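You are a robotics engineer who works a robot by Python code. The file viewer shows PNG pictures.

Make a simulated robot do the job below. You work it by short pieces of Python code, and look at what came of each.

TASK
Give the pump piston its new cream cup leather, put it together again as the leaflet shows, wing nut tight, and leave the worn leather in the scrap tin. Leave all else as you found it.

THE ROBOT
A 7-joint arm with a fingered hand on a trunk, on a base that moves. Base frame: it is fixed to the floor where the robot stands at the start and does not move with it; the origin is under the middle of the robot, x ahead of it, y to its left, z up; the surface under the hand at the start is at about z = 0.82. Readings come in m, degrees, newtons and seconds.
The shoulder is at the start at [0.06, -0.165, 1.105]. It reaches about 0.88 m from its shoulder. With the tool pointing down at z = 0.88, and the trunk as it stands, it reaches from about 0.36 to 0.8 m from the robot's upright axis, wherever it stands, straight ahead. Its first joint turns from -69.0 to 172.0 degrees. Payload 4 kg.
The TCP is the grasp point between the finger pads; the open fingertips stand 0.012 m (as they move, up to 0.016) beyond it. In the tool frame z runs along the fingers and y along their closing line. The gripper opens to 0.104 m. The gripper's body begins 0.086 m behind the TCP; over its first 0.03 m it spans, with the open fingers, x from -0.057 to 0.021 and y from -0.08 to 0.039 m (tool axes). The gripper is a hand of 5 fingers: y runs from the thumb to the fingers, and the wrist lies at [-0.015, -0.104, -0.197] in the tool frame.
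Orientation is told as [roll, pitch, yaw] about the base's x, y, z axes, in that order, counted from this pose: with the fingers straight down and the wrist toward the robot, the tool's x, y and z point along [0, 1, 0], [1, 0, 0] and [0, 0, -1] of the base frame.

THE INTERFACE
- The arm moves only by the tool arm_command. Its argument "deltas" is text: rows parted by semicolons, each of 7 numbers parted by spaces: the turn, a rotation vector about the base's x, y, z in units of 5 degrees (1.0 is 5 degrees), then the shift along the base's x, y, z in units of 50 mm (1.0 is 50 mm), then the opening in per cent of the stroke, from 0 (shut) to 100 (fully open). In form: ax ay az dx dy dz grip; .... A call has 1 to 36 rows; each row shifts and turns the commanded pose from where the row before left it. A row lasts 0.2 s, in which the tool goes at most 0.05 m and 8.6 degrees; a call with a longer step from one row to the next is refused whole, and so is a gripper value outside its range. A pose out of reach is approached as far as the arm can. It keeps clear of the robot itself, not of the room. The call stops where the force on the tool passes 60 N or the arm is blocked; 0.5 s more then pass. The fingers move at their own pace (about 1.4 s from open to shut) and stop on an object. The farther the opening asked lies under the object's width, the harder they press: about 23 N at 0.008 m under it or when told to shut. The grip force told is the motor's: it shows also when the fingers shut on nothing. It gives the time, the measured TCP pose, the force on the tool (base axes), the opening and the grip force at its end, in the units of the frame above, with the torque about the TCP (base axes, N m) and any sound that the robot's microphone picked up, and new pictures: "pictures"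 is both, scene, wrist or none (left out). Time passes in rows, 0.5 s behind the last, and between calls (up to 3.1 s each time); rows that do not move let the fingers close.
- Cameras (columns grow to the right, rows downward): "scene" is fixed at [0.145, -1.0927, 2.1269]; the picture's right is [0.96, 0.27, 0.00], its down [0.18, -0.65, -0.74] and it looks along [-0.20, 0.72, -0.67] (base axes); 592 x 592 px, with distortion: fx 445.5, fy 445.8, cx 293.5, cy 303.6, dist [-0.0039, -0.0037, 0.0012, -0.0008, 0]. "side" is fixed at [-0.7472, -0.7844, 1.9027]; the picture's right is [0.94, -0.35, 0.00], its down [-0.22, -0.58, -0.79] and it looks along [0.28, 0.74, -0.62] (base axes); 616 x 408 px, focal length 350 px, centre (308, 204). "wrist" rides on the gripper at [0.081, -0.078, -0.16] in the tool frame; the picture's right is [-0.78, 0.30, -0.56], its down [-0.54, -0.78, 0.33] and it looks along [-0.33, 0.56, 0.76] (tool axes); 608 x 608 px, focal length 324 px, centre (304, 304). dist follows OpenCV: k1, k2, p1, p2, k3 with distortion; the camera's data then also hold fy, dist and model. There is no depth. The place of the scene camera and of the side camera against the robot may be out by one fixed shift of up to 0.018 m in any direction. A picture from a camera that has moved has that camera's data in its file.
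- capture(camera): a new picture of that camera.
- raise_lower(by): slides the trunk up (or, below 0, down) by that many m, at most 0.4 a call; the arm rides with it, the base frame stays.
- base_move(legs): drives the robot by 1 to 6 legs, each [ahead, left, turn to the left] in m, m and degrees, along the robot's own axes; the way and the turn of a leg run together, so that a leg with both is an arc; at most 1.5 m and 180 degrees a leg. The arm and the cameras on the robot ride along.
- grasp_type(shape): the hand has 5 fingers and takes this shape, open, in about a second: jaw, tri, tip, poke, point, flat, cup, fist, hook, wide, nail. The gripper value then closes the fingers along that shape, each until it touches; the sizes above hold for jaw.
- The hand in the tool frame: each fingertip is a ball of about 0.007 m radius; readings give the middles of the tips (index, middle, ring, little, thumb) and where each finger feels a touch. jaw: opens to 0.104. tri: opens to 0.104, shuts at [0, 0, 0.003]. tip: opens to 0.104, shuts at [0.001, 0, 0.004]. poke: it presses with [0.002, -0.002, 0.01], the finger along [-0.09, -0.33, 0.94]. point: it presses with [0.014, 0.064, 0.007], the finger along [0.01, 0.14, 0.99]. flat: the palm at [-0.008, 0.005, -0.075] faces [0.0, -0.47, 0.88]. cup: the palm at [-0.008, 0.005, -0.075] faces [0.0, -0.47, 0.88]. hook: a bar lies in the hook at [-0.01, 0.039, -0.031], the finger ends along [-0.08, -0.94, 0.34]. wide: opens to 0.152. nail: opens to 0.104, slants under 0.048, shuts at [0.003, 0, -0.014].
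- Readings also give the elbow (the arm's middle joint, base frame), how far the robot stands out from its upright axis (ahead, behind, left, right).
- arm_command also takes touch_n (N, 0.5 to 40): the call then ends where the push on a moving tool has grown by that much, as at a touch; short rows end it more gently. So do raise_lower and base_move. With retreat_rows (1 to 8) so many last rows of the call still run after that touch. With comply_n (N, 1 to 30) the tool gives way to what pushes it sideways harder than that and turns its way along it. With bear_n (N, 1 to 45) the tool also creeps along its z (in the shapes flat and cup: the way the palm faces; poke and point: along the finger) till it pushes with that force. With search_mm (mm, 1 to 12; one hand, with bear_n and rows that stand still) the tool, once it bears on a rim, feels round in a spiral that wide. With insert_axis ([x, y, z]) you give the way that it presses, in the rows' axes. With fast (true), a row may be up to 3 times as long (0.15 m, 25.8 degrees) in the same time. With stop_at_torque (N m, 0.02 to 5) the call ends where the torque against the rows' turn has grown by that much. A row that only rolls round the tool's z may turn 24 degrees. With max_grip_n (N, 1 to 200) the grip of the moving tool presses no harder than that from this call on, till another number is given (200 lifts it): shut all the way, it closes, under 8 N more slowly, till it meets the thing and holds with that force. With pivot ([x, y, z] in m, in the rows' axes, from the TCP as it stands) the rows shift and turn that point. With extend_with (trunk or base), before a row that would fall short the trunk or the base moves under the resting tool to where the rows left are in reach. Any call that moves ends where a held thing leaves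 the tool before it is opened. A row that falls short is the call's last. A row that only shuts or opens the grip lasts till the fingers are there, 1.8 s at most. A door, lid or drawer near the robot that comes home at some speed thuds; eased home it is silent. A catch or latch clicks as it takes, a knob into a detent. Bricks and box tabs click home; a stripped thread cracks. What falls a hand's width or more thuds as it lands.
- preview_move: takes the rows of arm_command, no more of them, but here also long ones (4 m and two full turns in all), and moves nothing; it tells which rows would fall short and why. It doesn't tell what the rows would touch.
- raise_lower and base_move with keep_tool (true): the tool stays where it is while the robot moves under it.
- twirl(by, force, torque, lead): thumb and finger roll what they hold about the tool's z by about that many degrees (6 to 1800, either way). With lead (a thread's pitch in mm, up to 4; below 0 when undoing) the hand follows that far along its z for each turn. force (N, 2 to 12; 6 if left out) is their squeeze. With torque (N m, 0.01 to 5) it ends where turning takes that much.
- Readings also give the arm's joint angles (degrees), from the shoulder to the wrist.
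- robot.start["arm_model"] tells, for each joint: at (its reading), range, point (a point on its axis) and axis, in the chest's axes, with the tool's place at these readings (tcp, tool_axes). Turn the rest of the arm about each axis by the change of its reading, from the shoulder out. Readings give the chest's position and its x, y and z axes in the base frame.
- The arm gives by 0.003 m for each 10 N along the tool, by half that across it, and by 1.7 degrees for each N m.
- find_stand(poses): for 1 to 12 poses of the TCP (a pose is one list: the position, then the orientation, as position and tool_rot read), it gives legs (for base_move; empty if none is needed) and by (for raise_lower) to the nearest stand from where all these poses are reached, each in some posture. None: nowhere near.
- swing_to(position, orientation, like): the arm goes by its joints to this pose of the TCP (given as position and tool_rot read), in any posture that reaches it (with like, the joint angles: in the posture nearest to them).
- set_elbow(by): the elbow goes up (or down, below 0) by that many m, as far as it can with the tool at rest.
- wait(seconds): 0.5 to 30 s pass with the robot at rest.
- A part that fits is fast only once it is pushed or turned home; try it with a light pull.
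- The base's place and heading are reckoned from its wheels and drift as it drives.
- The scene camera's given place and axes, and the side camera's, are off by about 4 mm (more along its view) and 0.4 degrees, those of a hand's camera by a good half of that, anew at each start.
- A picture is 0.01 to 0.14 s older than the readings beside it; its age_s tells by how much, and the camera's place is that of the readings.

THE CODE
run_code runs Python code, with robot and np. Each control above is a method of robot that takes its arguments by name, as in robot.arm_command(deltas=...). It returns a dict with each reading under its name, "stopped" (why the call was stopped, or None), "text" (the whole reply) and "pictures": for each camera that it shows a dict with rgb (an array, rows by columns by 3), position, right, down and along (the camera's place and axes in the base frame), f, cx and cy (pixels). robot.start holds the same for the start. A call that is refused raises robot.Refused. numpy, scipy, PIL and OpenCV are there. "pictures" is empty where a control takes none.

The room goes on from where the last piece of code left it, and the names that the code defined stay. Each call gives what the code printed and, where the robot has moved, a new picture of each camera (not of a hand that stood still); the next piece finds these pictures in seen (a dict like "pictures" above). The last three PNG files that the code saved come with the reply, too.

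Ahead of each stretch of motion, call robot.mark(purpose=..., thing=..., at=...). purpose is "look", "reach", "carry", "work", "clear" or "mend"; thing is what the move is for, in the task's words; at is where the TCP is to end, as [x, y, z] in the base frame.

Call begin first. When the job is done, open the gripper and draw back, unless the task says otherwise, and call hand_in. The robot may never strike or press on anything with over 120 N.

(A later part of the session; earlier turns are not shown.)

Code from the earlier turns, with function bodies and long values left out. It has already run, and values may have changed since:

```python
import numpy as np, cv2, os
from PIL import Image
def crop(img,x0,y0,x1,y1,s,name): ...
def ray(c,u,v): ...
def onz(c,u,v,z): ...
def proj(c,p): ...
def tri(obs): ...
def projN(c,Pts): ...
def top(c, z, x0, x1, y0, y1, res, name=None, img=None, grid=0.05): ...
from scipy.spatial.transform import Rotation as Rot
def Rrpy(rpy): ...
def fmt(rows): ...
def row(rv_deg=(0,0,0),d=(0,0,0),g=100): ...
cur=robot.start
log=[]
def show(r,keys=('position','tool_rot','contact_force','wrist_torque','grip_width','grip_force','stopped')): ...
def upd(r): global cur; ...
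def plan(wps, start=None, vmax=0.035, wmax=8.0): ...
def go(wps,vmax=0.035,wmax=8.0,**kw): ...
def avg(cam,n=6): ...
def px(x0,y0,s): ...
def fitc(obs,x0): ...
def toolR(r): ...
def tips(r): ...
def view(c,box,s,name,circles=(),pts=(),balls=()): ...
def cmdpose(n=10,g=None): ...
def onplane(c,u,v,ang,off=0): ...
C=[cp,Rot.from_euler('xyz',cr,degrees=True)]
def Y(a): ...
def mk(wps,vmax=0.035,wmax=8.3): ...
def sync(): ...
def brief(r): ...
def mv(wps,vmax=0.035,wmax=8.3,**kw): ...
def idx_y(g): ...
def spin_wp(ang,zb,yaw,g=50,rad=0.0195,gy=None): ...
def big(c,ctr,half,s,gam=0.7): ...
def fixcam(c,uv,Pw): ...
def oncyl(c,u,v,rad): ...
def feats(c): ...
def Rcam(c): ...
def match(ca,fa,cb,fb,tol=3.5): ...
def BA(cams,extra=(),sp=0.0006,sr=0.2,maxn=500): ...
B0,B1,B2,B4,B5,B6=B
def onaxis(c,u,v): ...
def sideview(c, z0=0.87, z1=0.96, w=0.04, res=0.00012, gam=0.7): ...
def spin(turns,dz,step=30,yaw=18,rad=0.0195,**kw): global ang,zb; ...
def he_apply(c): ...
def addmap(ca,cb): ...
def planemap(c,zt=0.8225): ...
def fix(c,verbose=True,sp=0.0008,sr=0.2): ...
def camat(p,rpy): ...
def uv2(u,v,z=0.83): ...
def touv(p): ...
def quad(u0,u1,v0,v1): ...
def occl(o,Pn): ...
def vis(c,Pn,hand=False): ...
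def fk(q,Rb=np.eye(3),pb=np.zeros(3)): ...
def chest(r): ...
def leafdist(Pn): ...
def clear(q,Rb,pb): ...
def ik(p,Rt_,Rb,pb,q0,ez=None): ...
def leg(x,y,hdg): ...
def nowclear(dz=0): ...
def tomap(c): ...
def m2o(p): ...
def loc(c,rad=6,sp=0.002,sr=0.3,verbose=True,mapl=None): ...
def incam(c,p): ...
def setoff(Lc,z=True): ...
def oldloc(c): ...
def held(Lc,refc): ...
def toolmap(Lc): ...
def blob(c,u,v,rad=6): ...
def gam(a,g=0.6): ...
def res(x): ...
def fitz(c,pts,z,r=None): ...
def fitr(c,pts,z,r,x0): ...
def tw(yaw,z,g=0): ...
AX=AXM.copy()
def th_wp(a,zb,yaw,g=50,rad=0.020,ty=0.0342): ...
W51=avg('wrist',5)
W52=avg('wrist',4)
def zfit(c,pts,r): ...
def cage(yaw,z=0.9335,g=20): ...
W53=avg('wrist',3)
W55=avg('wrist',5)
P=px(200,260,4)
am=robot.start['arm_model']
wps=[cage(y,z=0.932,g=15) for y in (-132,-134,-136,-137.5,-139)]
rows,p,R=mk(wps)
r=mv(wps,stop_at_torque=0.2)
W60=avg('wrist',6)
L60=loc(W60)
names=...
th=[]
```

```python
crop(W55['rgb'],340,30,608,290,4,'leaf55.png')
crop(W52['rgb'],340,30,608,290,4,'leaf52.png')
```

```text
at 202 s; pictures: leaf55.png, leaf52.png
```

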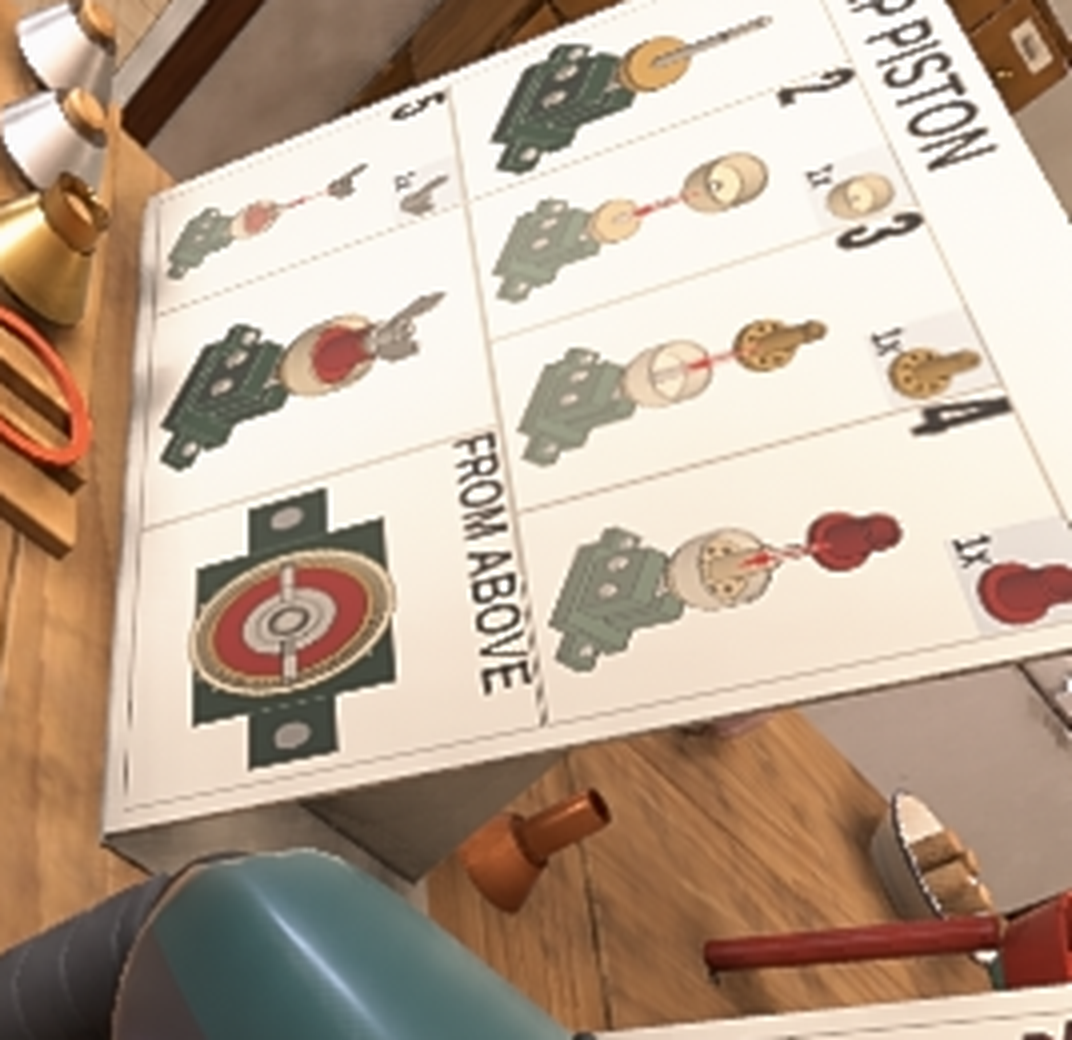

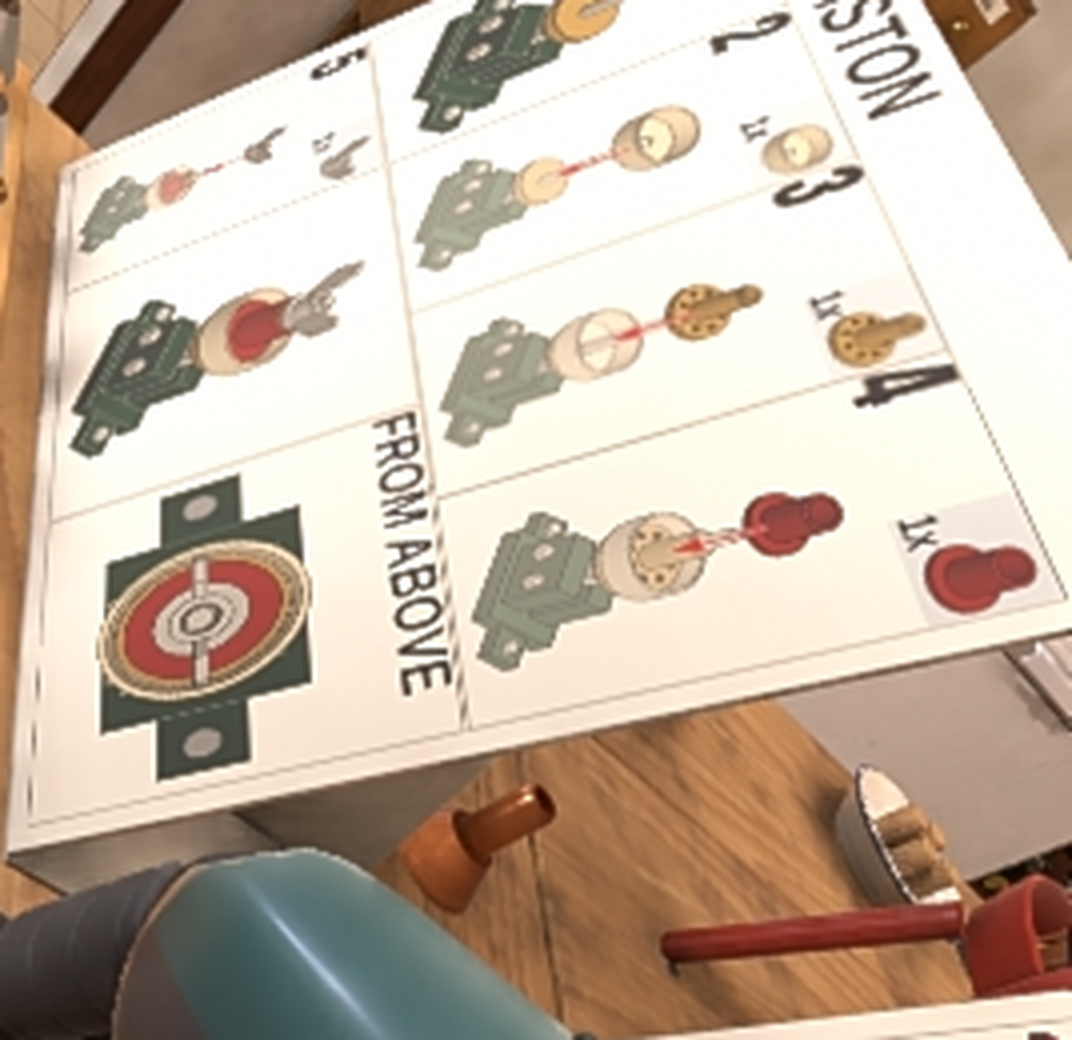

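```python
print(cmdpose()[:2], C[0], C[1].as_euler('xyz',degrees=True))
def segs(ss):
    c0=[C[0].copy(),C[1]]; rows=[]
    for wps,vm,wm in ss:
        rr,p,R=mk(wps,vm,wm); rows+=rr; C[0]=p; C[1]=R
    C[0],C[1]=c0
    return rows,p,R
top=cage(-90,z=0.965)[0]
ss=[([cage(-123,0.932),cage(-107,0.934),cage(-99,0.949),cage(-91,0.965)],0.035,8.3)]
top=cage(-91,0.965)[0]
ss+=[([(top,-75,20),(top,-3,20),(top,69,20),(top,93,20),(top,107,20)],0.035,24.0)]
ss+=[([cage(111,0.963)],0.035,8.3)]
rows,p,R=segs(ss)
print(len(rows),p,R.as_euler('xyz',degrees=True))
print(fmt(rows))
print(robot.preview_move(deltas=fmt(rows))['text'])
```

```text
(array([ 0.56591095, -0.09276256,  0.93205195]), array([-5.91499094e-01, -7.23032532e-02, -1.37116492e+02])) [ 0.56404052 -0.09429969  0.932     ] [   0.    0. -139.]
16 [ 0.55692635 -0.0916817   0.963     ] [  0.   0. 111.]
0.00000 0.00000 1.60000 0.00945 0.00875 0.00000 20.00000; 0.00000 0.00000 1.60000 0.00945 0.00875 0.00000 20.00000; 0.00000 0.00000 1.60000 0.00667 0.01102 0.02000 20.00000; 0.00000 0.00000 1.60000 0.00667 0.01102 0.02000 20.00000; 0.00000 0.00000 1.60000 0.00425 0.01219 0.30000 20.00000; 0.00000 0.00000 1.60000 0.00251 0.01266 0.32000 20.00000; 0.00000 0.00000 3.20000 0.00000 0.00000 0.00000 20.00000; 0.00000 0.00000 4.80000 0.00000 0.00000 0.00000 20.00000; 0.00000 0.00000 4.80000 0.00000 0.00000 0.00000 20.00000; 0.00000 0.00000 4.80000 0.00000 0.00000 0.00000 20.00000; 0.00000 0.00000 4.80000 0.00000 0.00000 0.00000 20.00000; 0.00000 0.00000 4.80000 0.00000 0.00000 0.00000 20.00000; 0.00000 0.00000 4.80000 0.00000 0.00000 0.00000 20.00000; 0.00000 0.00000 4.80000 0.00000 0.00000 0.00000 20.00000; 0.00000 0.00000 2.80000 0.00000 0.00000 0.00000 20.00000; 0.00000 0.00000 0.80000 -0.18128 -0.01203 -0.04000 20.00000
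every row is in reach
fingertips at the last pose, as now bent (base frame): [[0.547, -0.083, 0.96], [0.556, -0.069, 0.958], [0.583, -0.086, 1.028], [0.595, -0.082, 1.033], [0.574, -0.1, 0.962]]
at 202 s; pictures: scene, wrist, side
```

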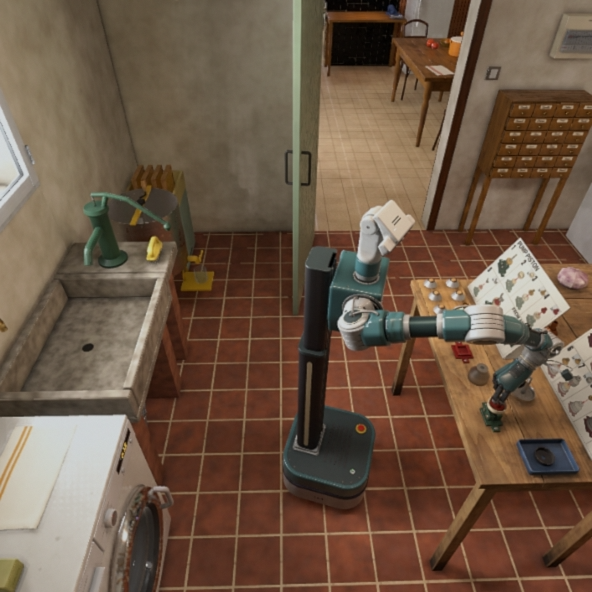

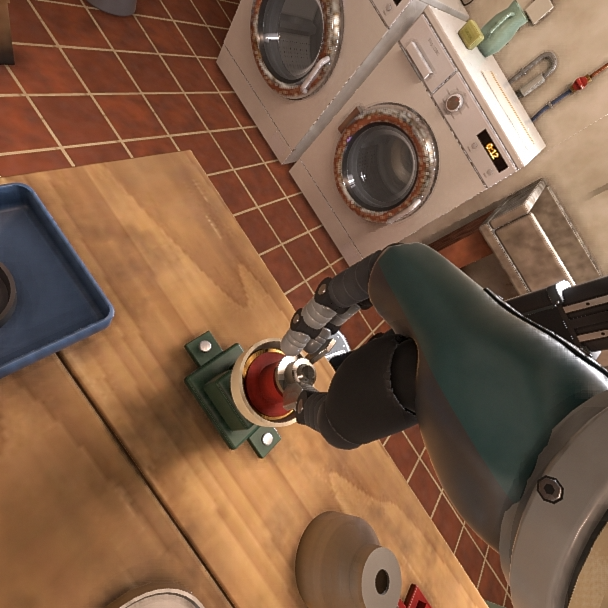

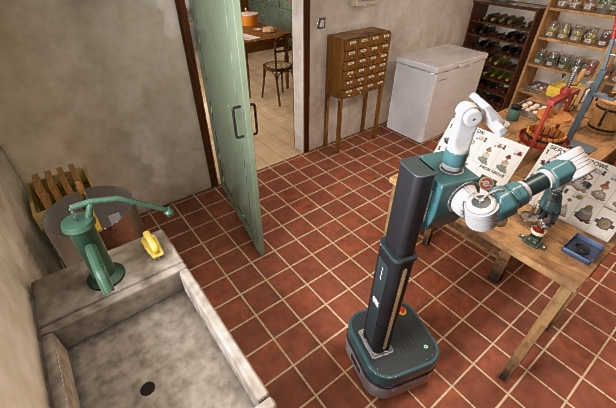

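```python
sync(); C[1]=Rot.from_euler('xyz',[-0.7,-0.1,-137],degrees=True)
ss=[([cage(-121,0.932),cage(-105,0.934),cage(-97,0.949),cage(-89,0.965)],0.035,8.3)]
top=cage(-89,0.965)[0]
ss+=[([(top,5,20),(top,99,20)],0.035,23.9)]
ss+=[([cage(104,0.963)],0.035,8.3)]
rows,p,R=segs(ss)
robot.mark(purpose='reach',thing='wing nut',at=[float(x) for x in p])
r=upd(robot.arm_command(deltas=fmt(rows))); C[0]=p; C[1]=R; brief(r)
print(r['joint angles']); print(cmdpose()[:2],C[0])
W61=avg('wrist',6); L61=loc(W61); print(toolmap(L61))
crop(gam(W61['rgb'],0.7),170,260,390,480,4,'w61.png')
```

```text
time: 206.2 | position: [0.5578, -0.0919, 0.962] | tool_rot: [0.3, -0.4, 103.8] | contact_force: [-0.2, 0.8, 0.0] | wrist_torque: [0.01, -0.02, 0.0] | grip_width: 0.0212 | grip_force: 0.1 | fingertips: [[0.0091, 0.0171, 0.0035], [-0.009, 0.0167, 0.004], [-0.0251, -0.0068, -0.0559], [-0.0361, -0.0086, -0.062], [0.0006, -0.0178, 0.0026]]
[89.7, 44.0, -92.1, 84.2, 124.9, -73.2, -70.5]
(array([ 0.5569235 , -0.09129729,  0.96280911]), array([ -0.33589058,  -0.35335447, 104.85786469])) [ 0.55681568 -0.09112769  0.963     ]
loc: n 1568 inl 489 dpos [-0.3 -2.2  0.4] drot [-0.01  0.29  0.06]
(array([ 0.56078489, -0.09092414,  0.9644973 ]), array([  0.57558054,  -0.41738655, 104.43753693]))
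at 206 s; pictures: scene, wrist, side, w61.png
```

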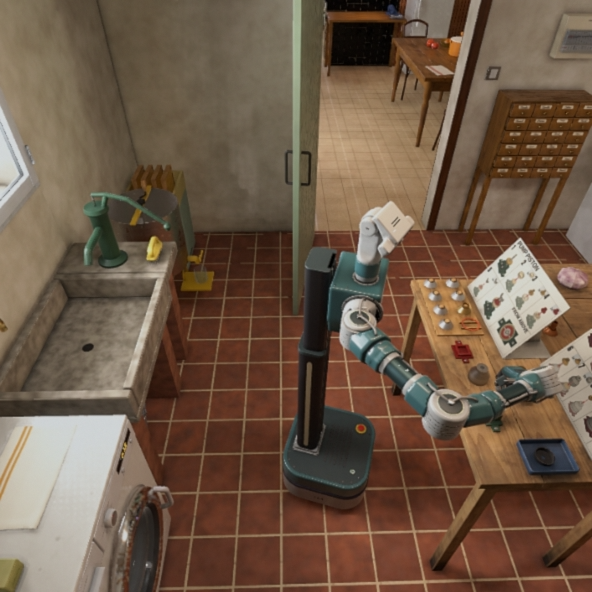

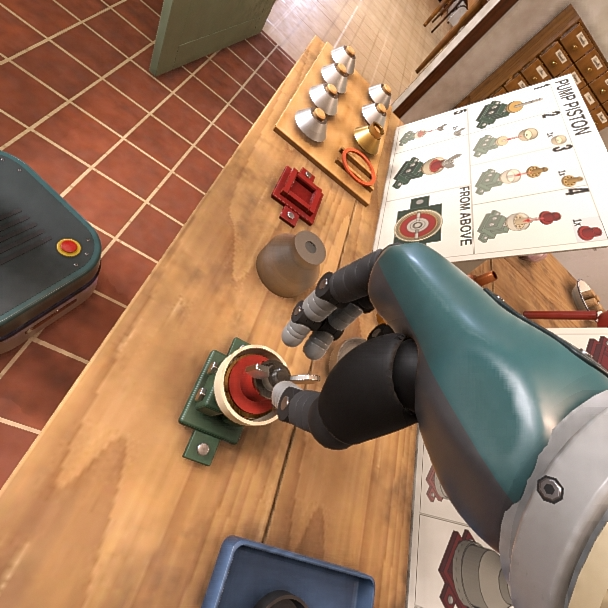

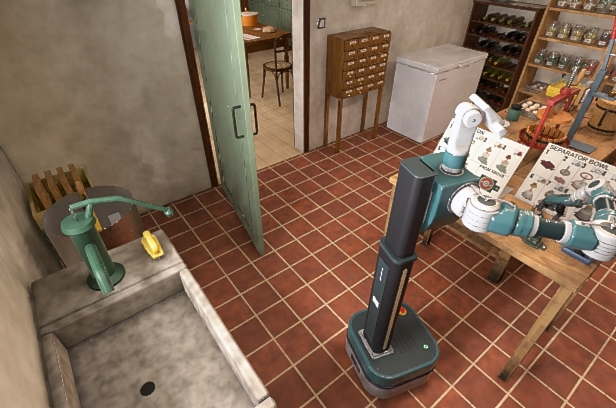

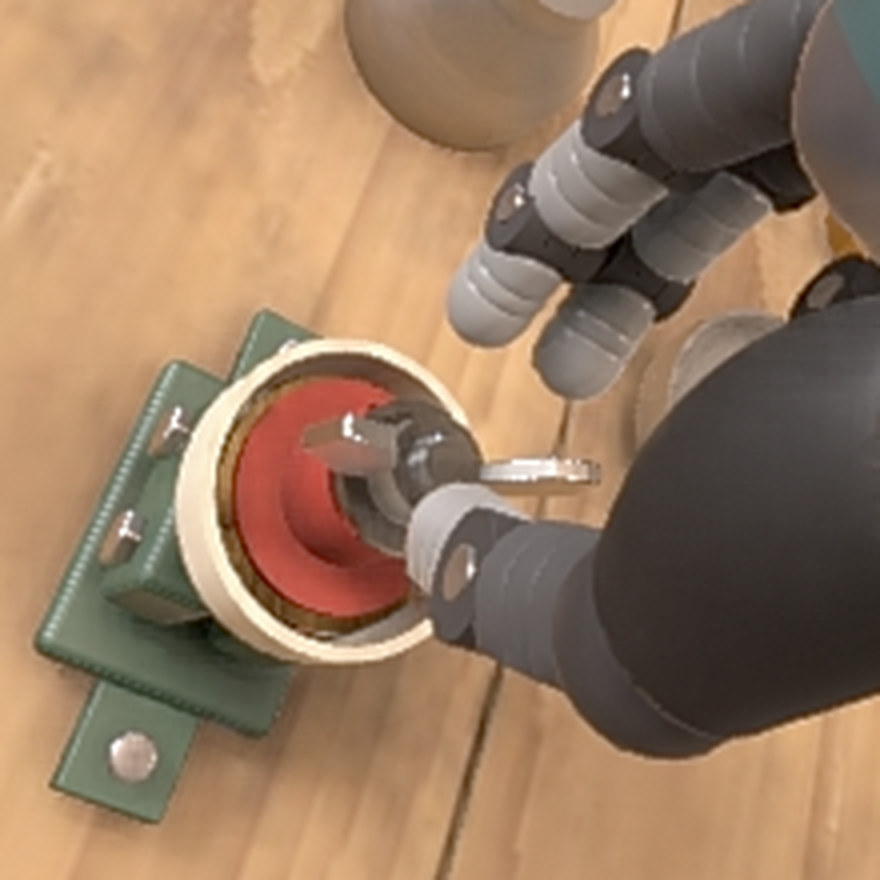

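```python
P2=px(170,260,4)
print(oncyl(L61,*P2(335,430),0.0238),oncyl(L61,*P2(588,470),0.0238))
# wing line from the two tips at equal height
for z in (0.936,0.939,0.942):
    pts=[]
    for uv in ((335,430),(588,470)):
        o,d=ray(L61,*P2(*uv)); pts.append(o+d*(z-o[2])/d[2])
    dd=pts[1]-pts[0]; print(z,np.degrees(np.arctan2(dd[1],dd[0])).round(1),np.linalg.norm(dd).round(4),((pts[0]+pts[1])/2).round(4))
L55_=loc(W55); print(toolmap(L55_), [x['position'] for x in log if abs(x['time']-192.5)<0.1])
Image.fromarray(np.hstack([sideview(B5),sideview(L61)])).save('sv61.png')
```

```text
[(-146.1, 0.9424), (95.5, 0.8637)] [(-105.6, 1.0013), (34.8, 0.942)]
0.936 34.2 0.049 [ 0.5689 -0.083   0.936 ]
0.939 34.2 0.0482 [ 0.5679 -0.0846  0.939 ]
0.942 34.2 0.0475 [ 0.5669 -0.0862  0.942 ]
loc: n 1472 inl 457 dpos [-0.2 -2.   0.9] drot [-0.01  0.06 -0.  ]
(array([ 0.56206817, -0.08823011,  0.93622173]), array([1.04972029e-01, 6.44058424e-02, 9.65927374e+01])) [[0.5585, -0.0901, 0.9345]]
at 206 s; pictures: sv61.png
```

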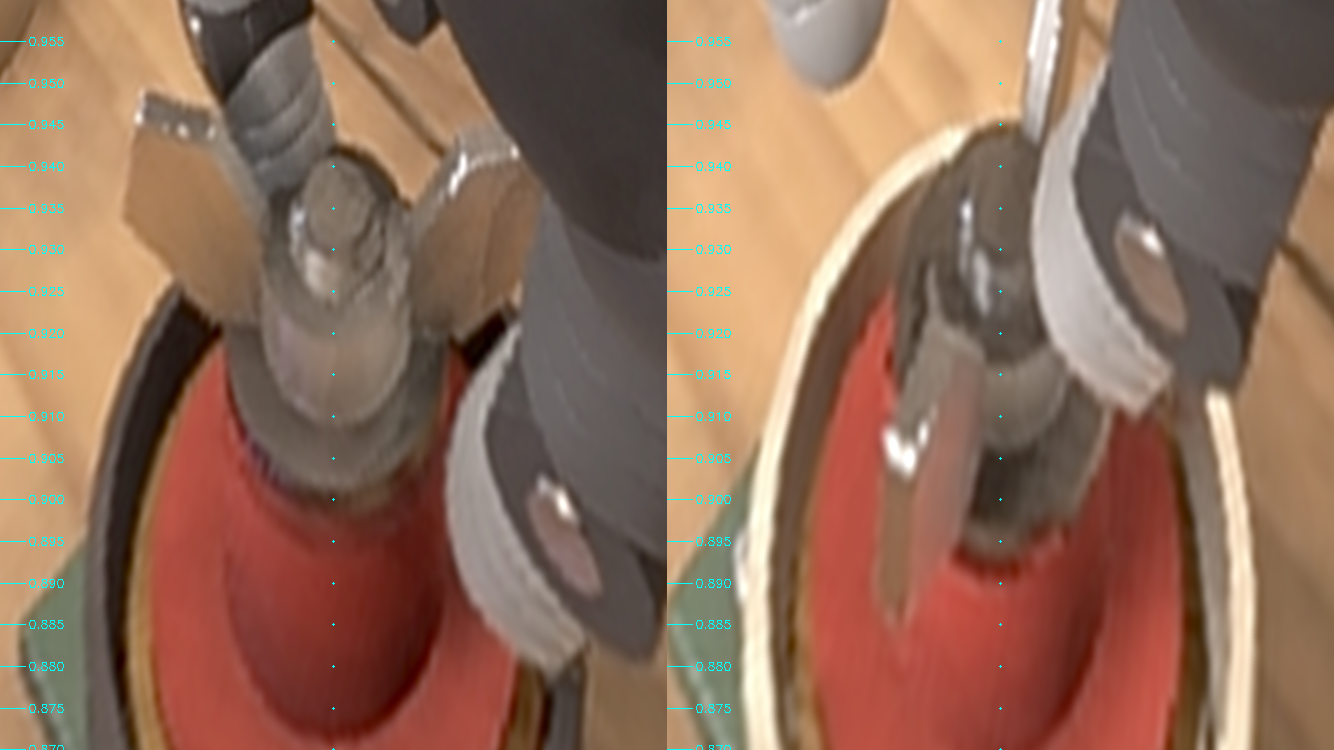

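```python
for W,t in ((W53,184.4),(W51,175.5),(W52,178.4)):
    Lq=loc(W,verbose=False); tm=toolmap(Lq); rd=[x for x in log if abs(x['time']-t)<0.1][0]
    print(t,tm[0].round(4),tm[1].round(1),rd['position'],rd['tool_rot'],(tm[0]-rd['position']).round(4))
AXC=np.array([0.5622,-0.0888])
wps=[cage(101,0.950),cage(98,0.940),cage(94,0.9335)]
robot.mark(purpose='reach',thing='wing nut',at=[float(x) for x in wps[-1][0]])
r=mv(wps,touch_n=4)
W62=avg('wrist',4); L62=loc(W62); print(toolmap(L62), AX+Y(94).apply([0.0005,0.0046,0])[:2])
crop(gam(W62['rgb'],0.7),200,260,420,480,4,'w62.png')
```

```text
184.4 [ 0.5639 -0.0813  0.9349] [ 0.4 -0.  42.9] [0.5598, -0.0842, 0.9344] [0.2, 0.2, 42.2] [0.0041 0.0029 0.0005]
175.5 [ 0.6202 -0.07    0.9403] [ 0.1 -0.1 18.5] [0.6151, -0.0722, 0.9402] [0.0, -0.2, 17.9] [0.0051 0.0022 0.0001]
178.4 [ 0.5832 -0.0473  0.9372] [ 0.3 -0.2 94.9] [0.5527, -0.0512, 0.9376] [-0.2, -0.1, 74.2] [ 0.0305  0.0039 -0.0004]
time: 207.8 | position: [0.5563, -0.0885, 0.9347] | tool_rot: [0.5, -0.2, 93.7] | contact_force: [-1.1, 0.2, -0.5] | wrist_torque: [-0.03, -0.01, 0.0] | grip_width: 0.0212 | grip_force: 0.1 | fingertips: [[0.0091, 0.0171, 0.0035], [-0.009, 0.0167, 0.004], [-0.0251, -0.0068, -0.0559], [-0.0361, -0.0086, -0.062], [0.0006, -0.0178, 0.0026]]
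loc: n 1441 inl 424 dpos [-0.4 -0.9 -0.7] drot [-0.04  0.12  0.03]
(array([ 0.56066148, -0.0873183 ,  0.93659348]), array([ 0.72067122, -0.18688177, 94.33402977])) [ 0.56237633 -0.0863221 ]
at 208 s; pictures: scene, wrist, side, w62.png
```

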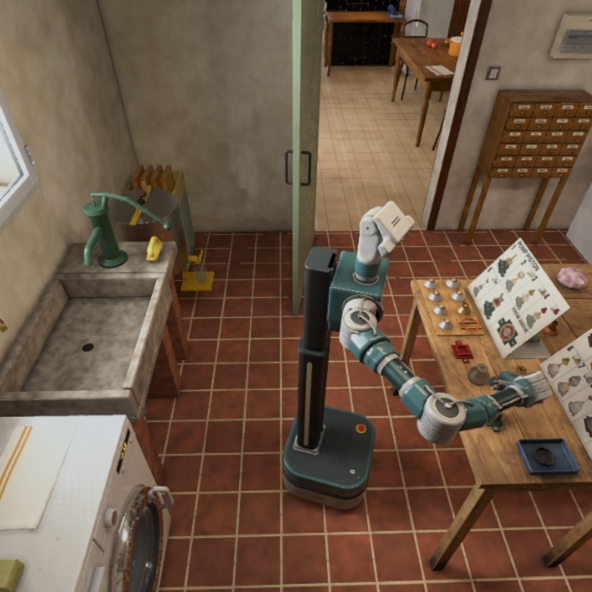

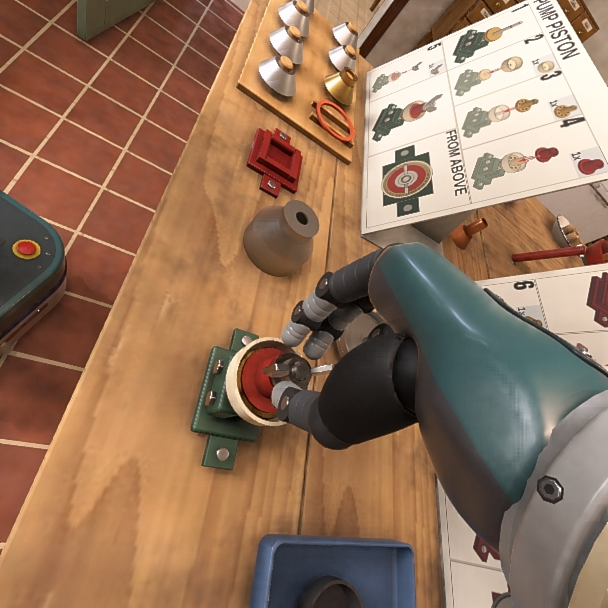

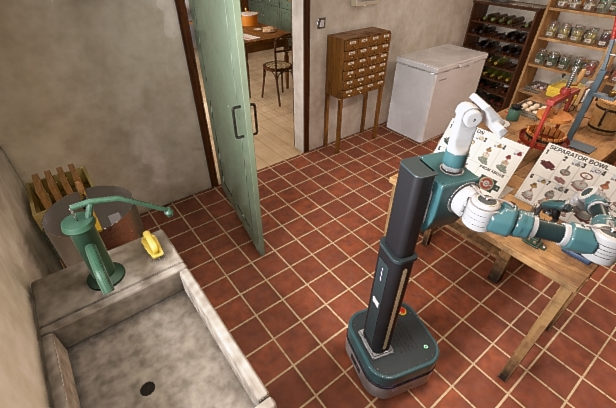

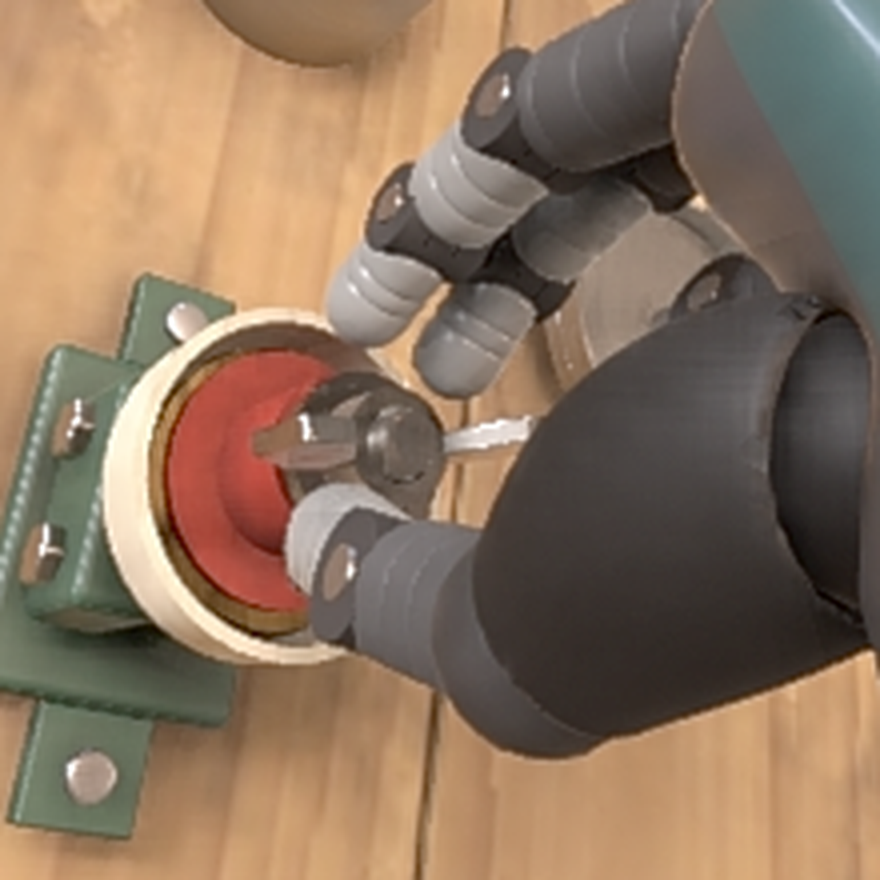

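```python
ys=[86,78,71,64,57,51,45,40,35,31,27,23,19,15]
wps=[cage(y,z=0.9318,g=(20 if y>55 else 16)) for y in ys]
robot.mark(purpose='work',thing='wing nut',at=[float(x) for x in wps[-1][0]])
r=mv(wps,stop_at_torque=0.68)
print(r['joint angles'], r.get('sound'))
W63=avg('wrist',6); L63=loc(W63); print(toolmap(L63))
crop(gam(W63['rgb'],0.7),200,260,420,480,4,'w63.png')
```

```text
time: 211.7 | position: [0.557, -0.0798, 0.9328] | tool_rot: [1.5, -0.2, 32.9] | contact_force: [-0.5, 1.5, 2.0] | wrist_torque: [0.08, 0.04, 0.47] | grip_width: 0.0184 | grip_force: 5.2 | fingertips: [[0.008, 0.0117, 0.0031], [-0.0055, 0.0187, 0.0046], [-0.0252, -0.0056, -0.0634], [-0.0368, -0.0049, -0.0702], [-0.0122, -0.0156, 0.0008]] | touch: [-, [-0.0103, 0.0179, 0.0041], -, -, [-0.008, -0.0188, -0.0054]] | stopped in row 11: the torque grew by the amount asked; the commanded pose is now the measured one
sync (array([ 0.5581, -0.0807,  0.9327]), array([ 1.1,  0.3, 30.9]))
[98.5, 51.7, -108.8, 112.4, 69.5, -44.0, 37.1] None
loc: n 2217 inl 695 dpos [-0.4 -1.8  0.2] drot [0.05 0.04 0.05]
(array([ 0.56147653, -0.07751283,  0.93412489]), array([ 1.66048596, -0.26340721, 33.600855  ]))
at 212 s; pictures: scene, wrist, side, w63.png
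```

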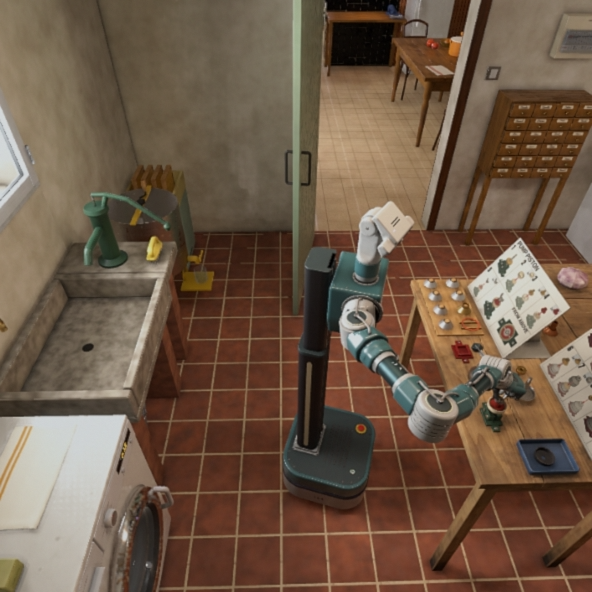

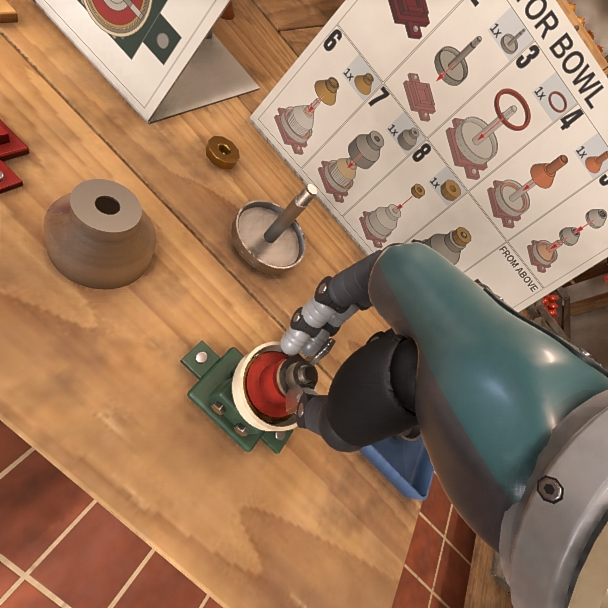

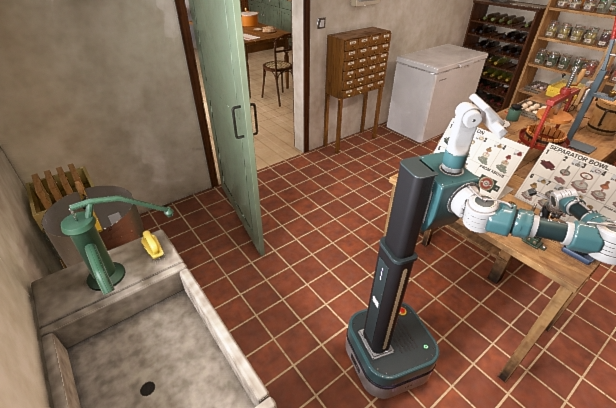

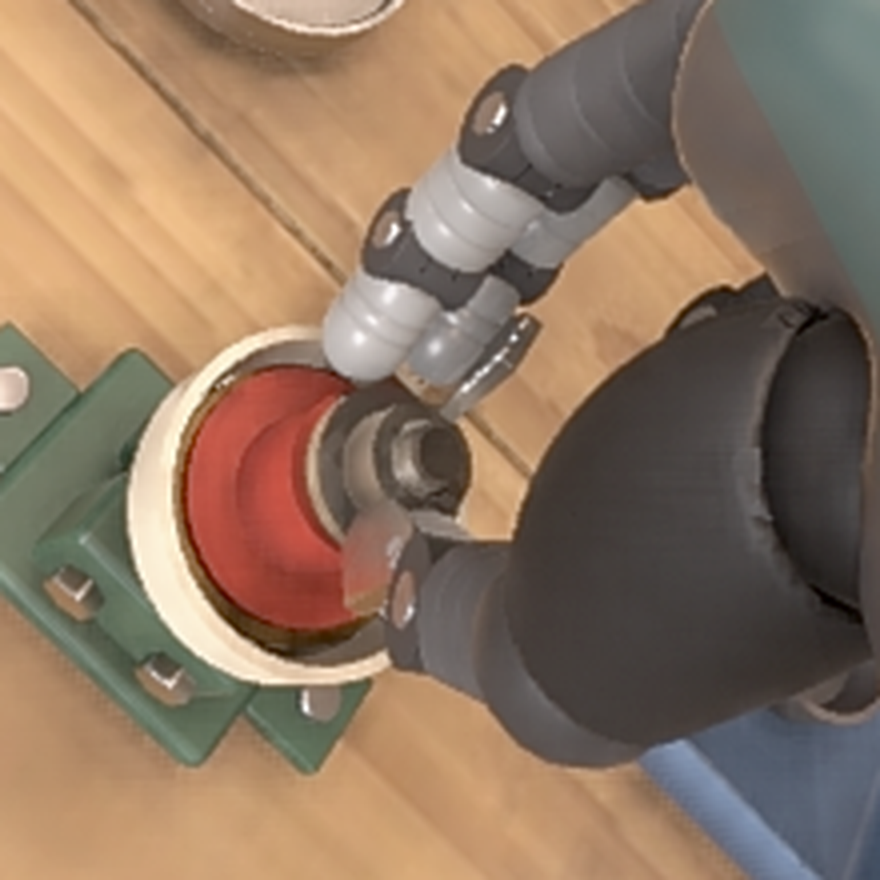

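```python
print(oncyl(L63,*P(368,597),0.0238),oncyl(L63,*P(528,320),0.0238))
def wingline(L,uvs,Pp):
    for z in (0.936,0.939,0.942):
        pts=[]
        for uv in uvs:
            o,d=ray(L,*Pp(*uv)); pts.append(o+d*(z-o[2])/d[2])
        dd=pts[1]-pts[0]; print(z,np.degrees(np.arctan2(dd[1],dd[0])).round(1),np.linalg.norm(dd).round(4),((pts[0]+pts[1])/2).round(4))
wingline(L63,((372,590),(528,322)),P)
wingline(L60,((365,575),(530,325)),P)
print(cur['text'])
ang=np.arange(0,360,10)
view(L63,(250,310,370,430),7,'v63.png',pts=[[AX[0]+0.0238*np.cos(np.radians(a)),AX[1]+0.0238*np.sin(np.radians(a)),0.942] for a in (10,20,30,40,190,200,210,220)])
view(L60,(250,310,370,430),7,'v60.png',pts=[[AX[0]+0.0238*np.cos(np.radians(a)),AX[1]+0.0238*np.sin(np.radians(a)),0.942] for a in (10,20,30,40,190,200,210,220)])
```

```text
[(-154.1, 0.9338), (-71.4, 0.8809)] [(140.9, 0.9886), (24.5, 0.942)]
0.936 20.9 0.0516 [ 0.5695 -0.0868  0.936 ]
0.939 20.9 0.0506 [ 0.5674 -0.0862  0.939 ]
0.942 20.9 0.0496 [ 0.5653 -0.0857  0.942 ]
0.936 -151.2 0.0514 [ 0.5628 -0.0864  0.936 ]
0.939 -151.2 0.0504 [ 0.5651 -0.0866  0.939 ]
0.942 -151.2 0.0494 [ 0.5675 -0.0868  0.942 ]
time: 211.7
position: [0.557, -0.0798, 0.9328]
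tool_rot: [1.5, -0.2, 32.9]
contact_force: [-0.5, 1.5, 2.0]
wrist_torque: [0.08, 0.04, 0.47]
grip_width: 0.0184
grip_force: 5.2
shape: tri
fingertips: [[0.008, 0.0117, 0.0031], [-0.0055, 0.0187, 0.0046], [-0.0252, -0.0056, -0.0634], [-0.0368, -0.0049, -0.0702], [-0.0122, -0.0156, 0.0008]]
touch: [-, [-0.0103, 0.0179, 0.0041], -, -, [-0.008, -0.0188, -0.0054]]
joint angles: [98.5, 51.7, -108.8, 112.4, 69.5, -44.0, 37.1]
elbow: [0.2982, -0.4059, 1.2042]
joints allow a turn about the tool's z of: [140.0, -190.0]
trunk travel left (down, up): [-0.671, 0.239]
robot x, y, heading: [0.0228, 0.0165, -0.9]
stands out: [0.591, 0.24, 0.24, 0.497]
chest position: [0.0253, 0.0138, 1.1771]
chest axes: [[0.9999, -0.0171, -0.0022], [0.0171, 0.9998, 0.0029], [0.0021, -0.003, 1.0]]
stopped in row 11: the torque grew by the amount asked; the commanded pose is now the measured one
at 212 s; pictures: v63.png, v60.png
```

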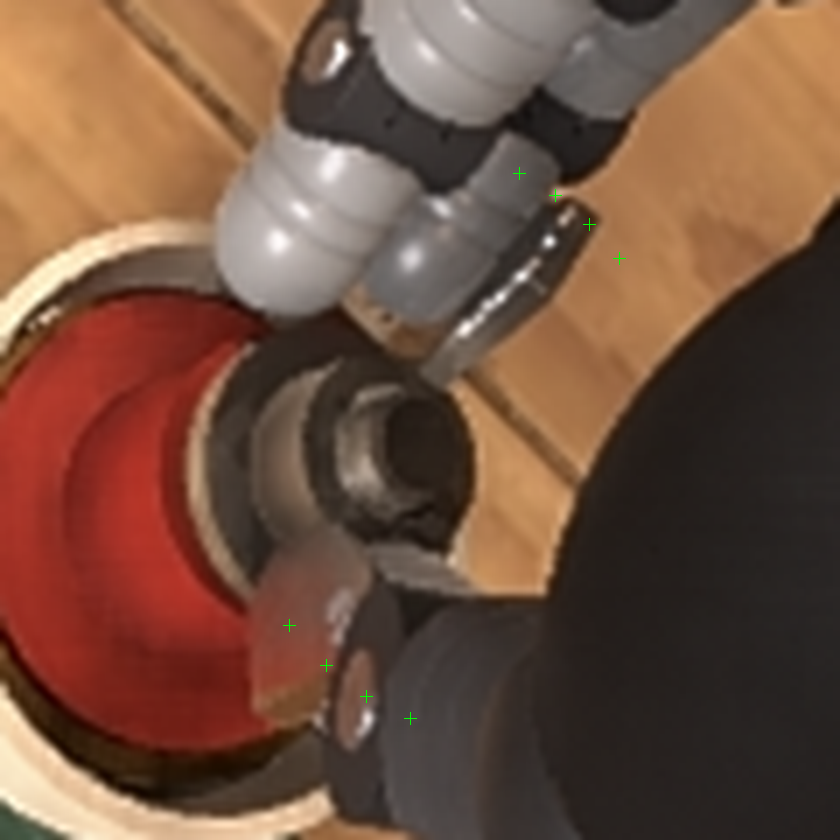

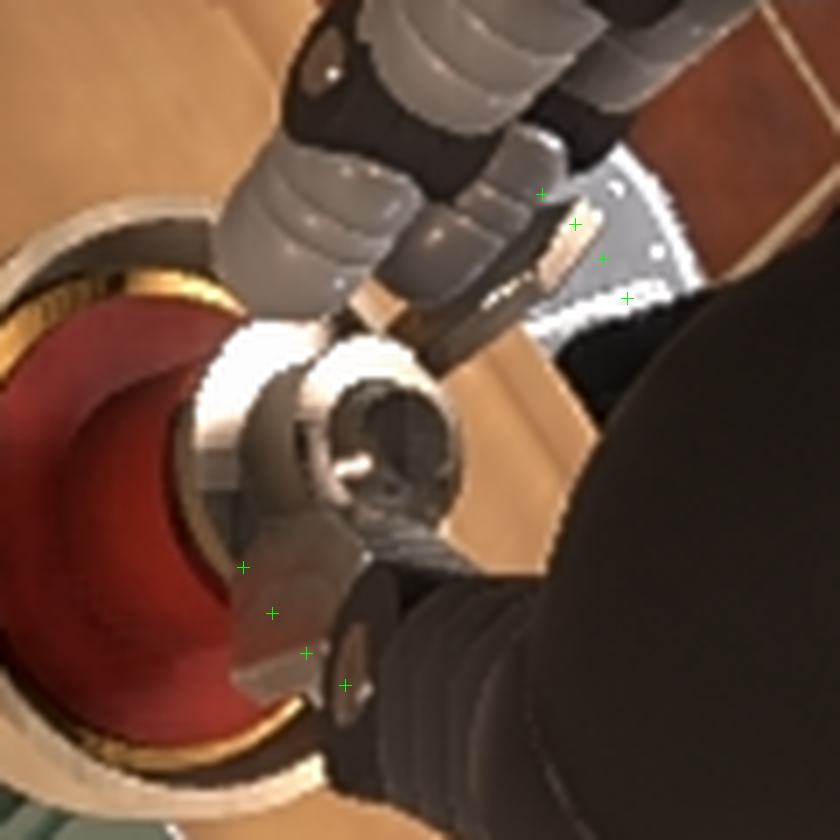

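```python
C[1]=Rot.from_euler('xyz',[1.2,0.0,32],degrees=True)
a=cage(70,0.965)[0]
wps=[cage(48,0.9325,20),cage(64,0.934,20),cage(68,0.948,20),(a,70,20),([a[0]-0.003,a[1],0.992],66,60),([0.535,-0.095,1.03],52,100),([0.49,-0.11,1.06],36,100)]
rows,p,R=mk(wps)
print(robot.preview_move(deltas=fmt(rows))['text'])
robot.mark(purpose='clear',thing='wing nut',at=[float(x) for x in p])
r=mv(wps)
W64=avg('wrist',8); L64=loc(W64); print(toolmap(L64))
Image.fromarray(W64['rgb']).resize((1216,1216),Image.LANCZOS).save('w64full.png')
```

```text
every row is in reach
fingertips at the last pose, as now bent (base frame): [[0.495, -0.096, 1.057], [0.509, -0.104, 1.055], [0.5, -0.133, 1.124], [0.507, -0.143, 1.13], [0.484, -0.129, 1.059]]
time: 214.4 | position: [0.4915, -0.1099, 1.0615] | tool_rot: [0.0, -0.5, 36.1] | contact_force: [0.2, 0.0, -0.4] | wrist_torque: [0.02, 0.0, 0.04] | grip_width: 0.0966 | grip_force: 0.0 | fingertips: [[0.0089, 0.0574, 0.0029], [-0.0083, 0.0591, 0.0039], [-0.0241, -0.0067, -0.0559], [-0.0365, -0.0088, -0.062], [0.0005, -0.059, 0.0012]]
loc: n 1473 inl 491 dpos [ 1.7 -2.5 -0.4] drot [ 0.05 -0.06  0.06]
(array([ 0.49528963, -0.10847065,  1.0619931 ]), array([ 0.16589505, -0.38264508, 36.99709017]))
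at 218 s; pictures: scene, wrist, side, w64full.png
```

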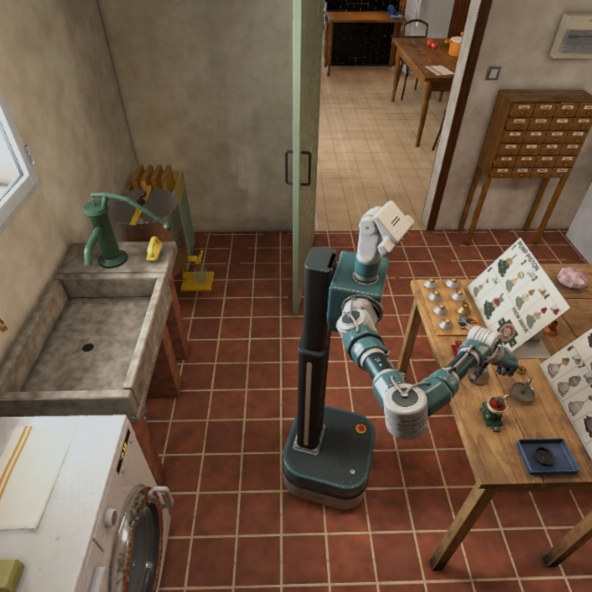

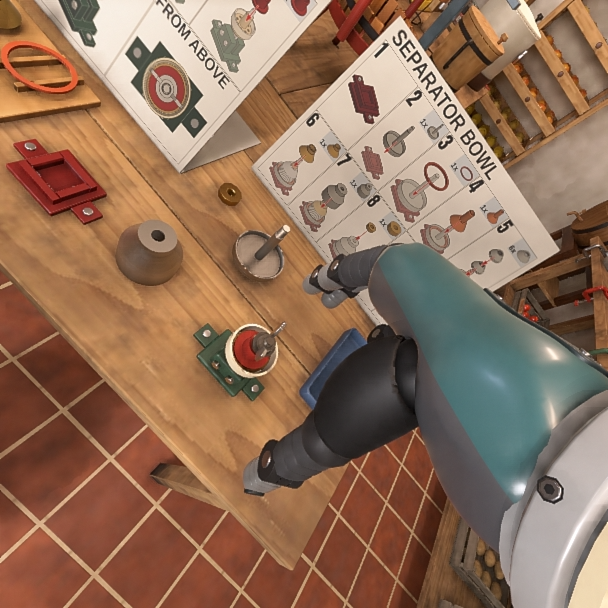

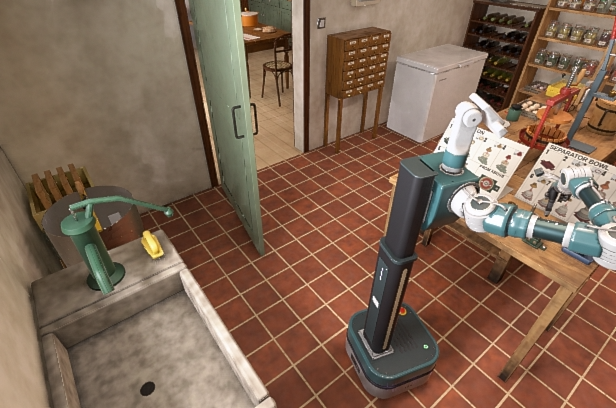

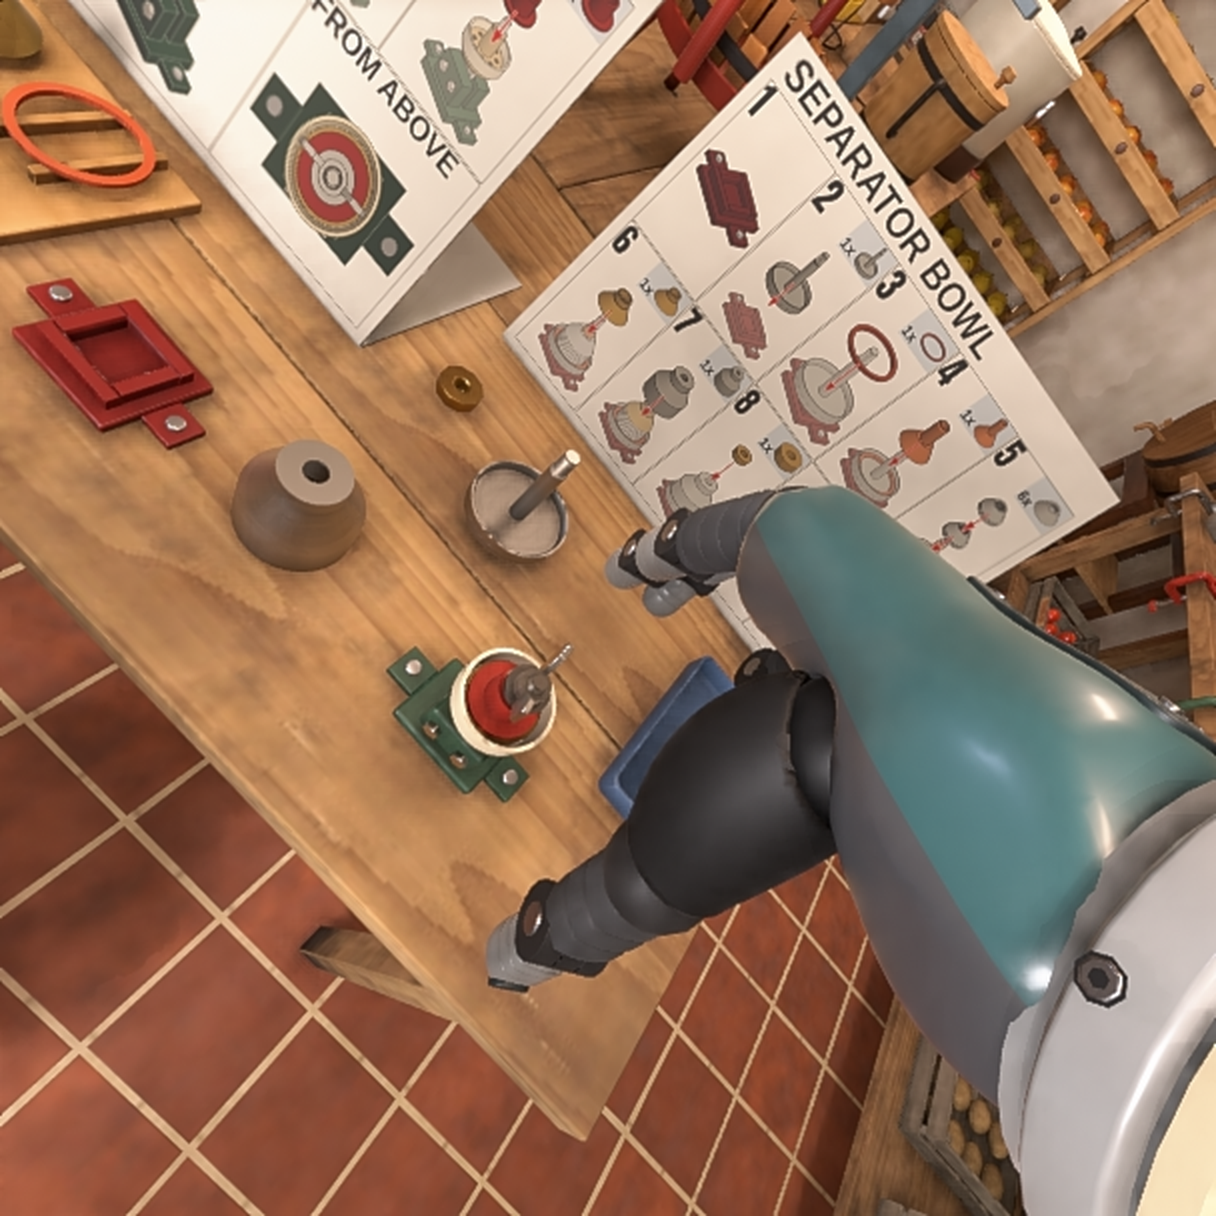

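```python
Image.fromarray(np.hstack([sideview(B2,0.87,0.96,0.03),sideview(L63,0.87,0.96,0.03),sideview(L64,0.87,0.96,0.03)])).save('sv64.png')
S=avg('scene',6); s0=robot.start['pictures']['scene']['rgb']
a=s0[230:500,395:592]; b=S['rgb'][230:500,395:592]
Image.fromarray(np.hstack([a,b])).resize((197*2*4,270*4),Image.LANCZOS).save('cmp64.png')
view(L64,(205,300,305,400),9,'v64.png',circles=[(AX[0],AX[1],0.930,0.008)],pts=[[AX[0]+0.0238*np.cos(np.radians(a)),AX[1]+0.0238*np.sin(np.radians(a)),0.942] for a in (10,20,30,40,190,200,210,220)])
```

```text
at 222 s; pictures: sv64.png, cmp64.png, v64.png
```

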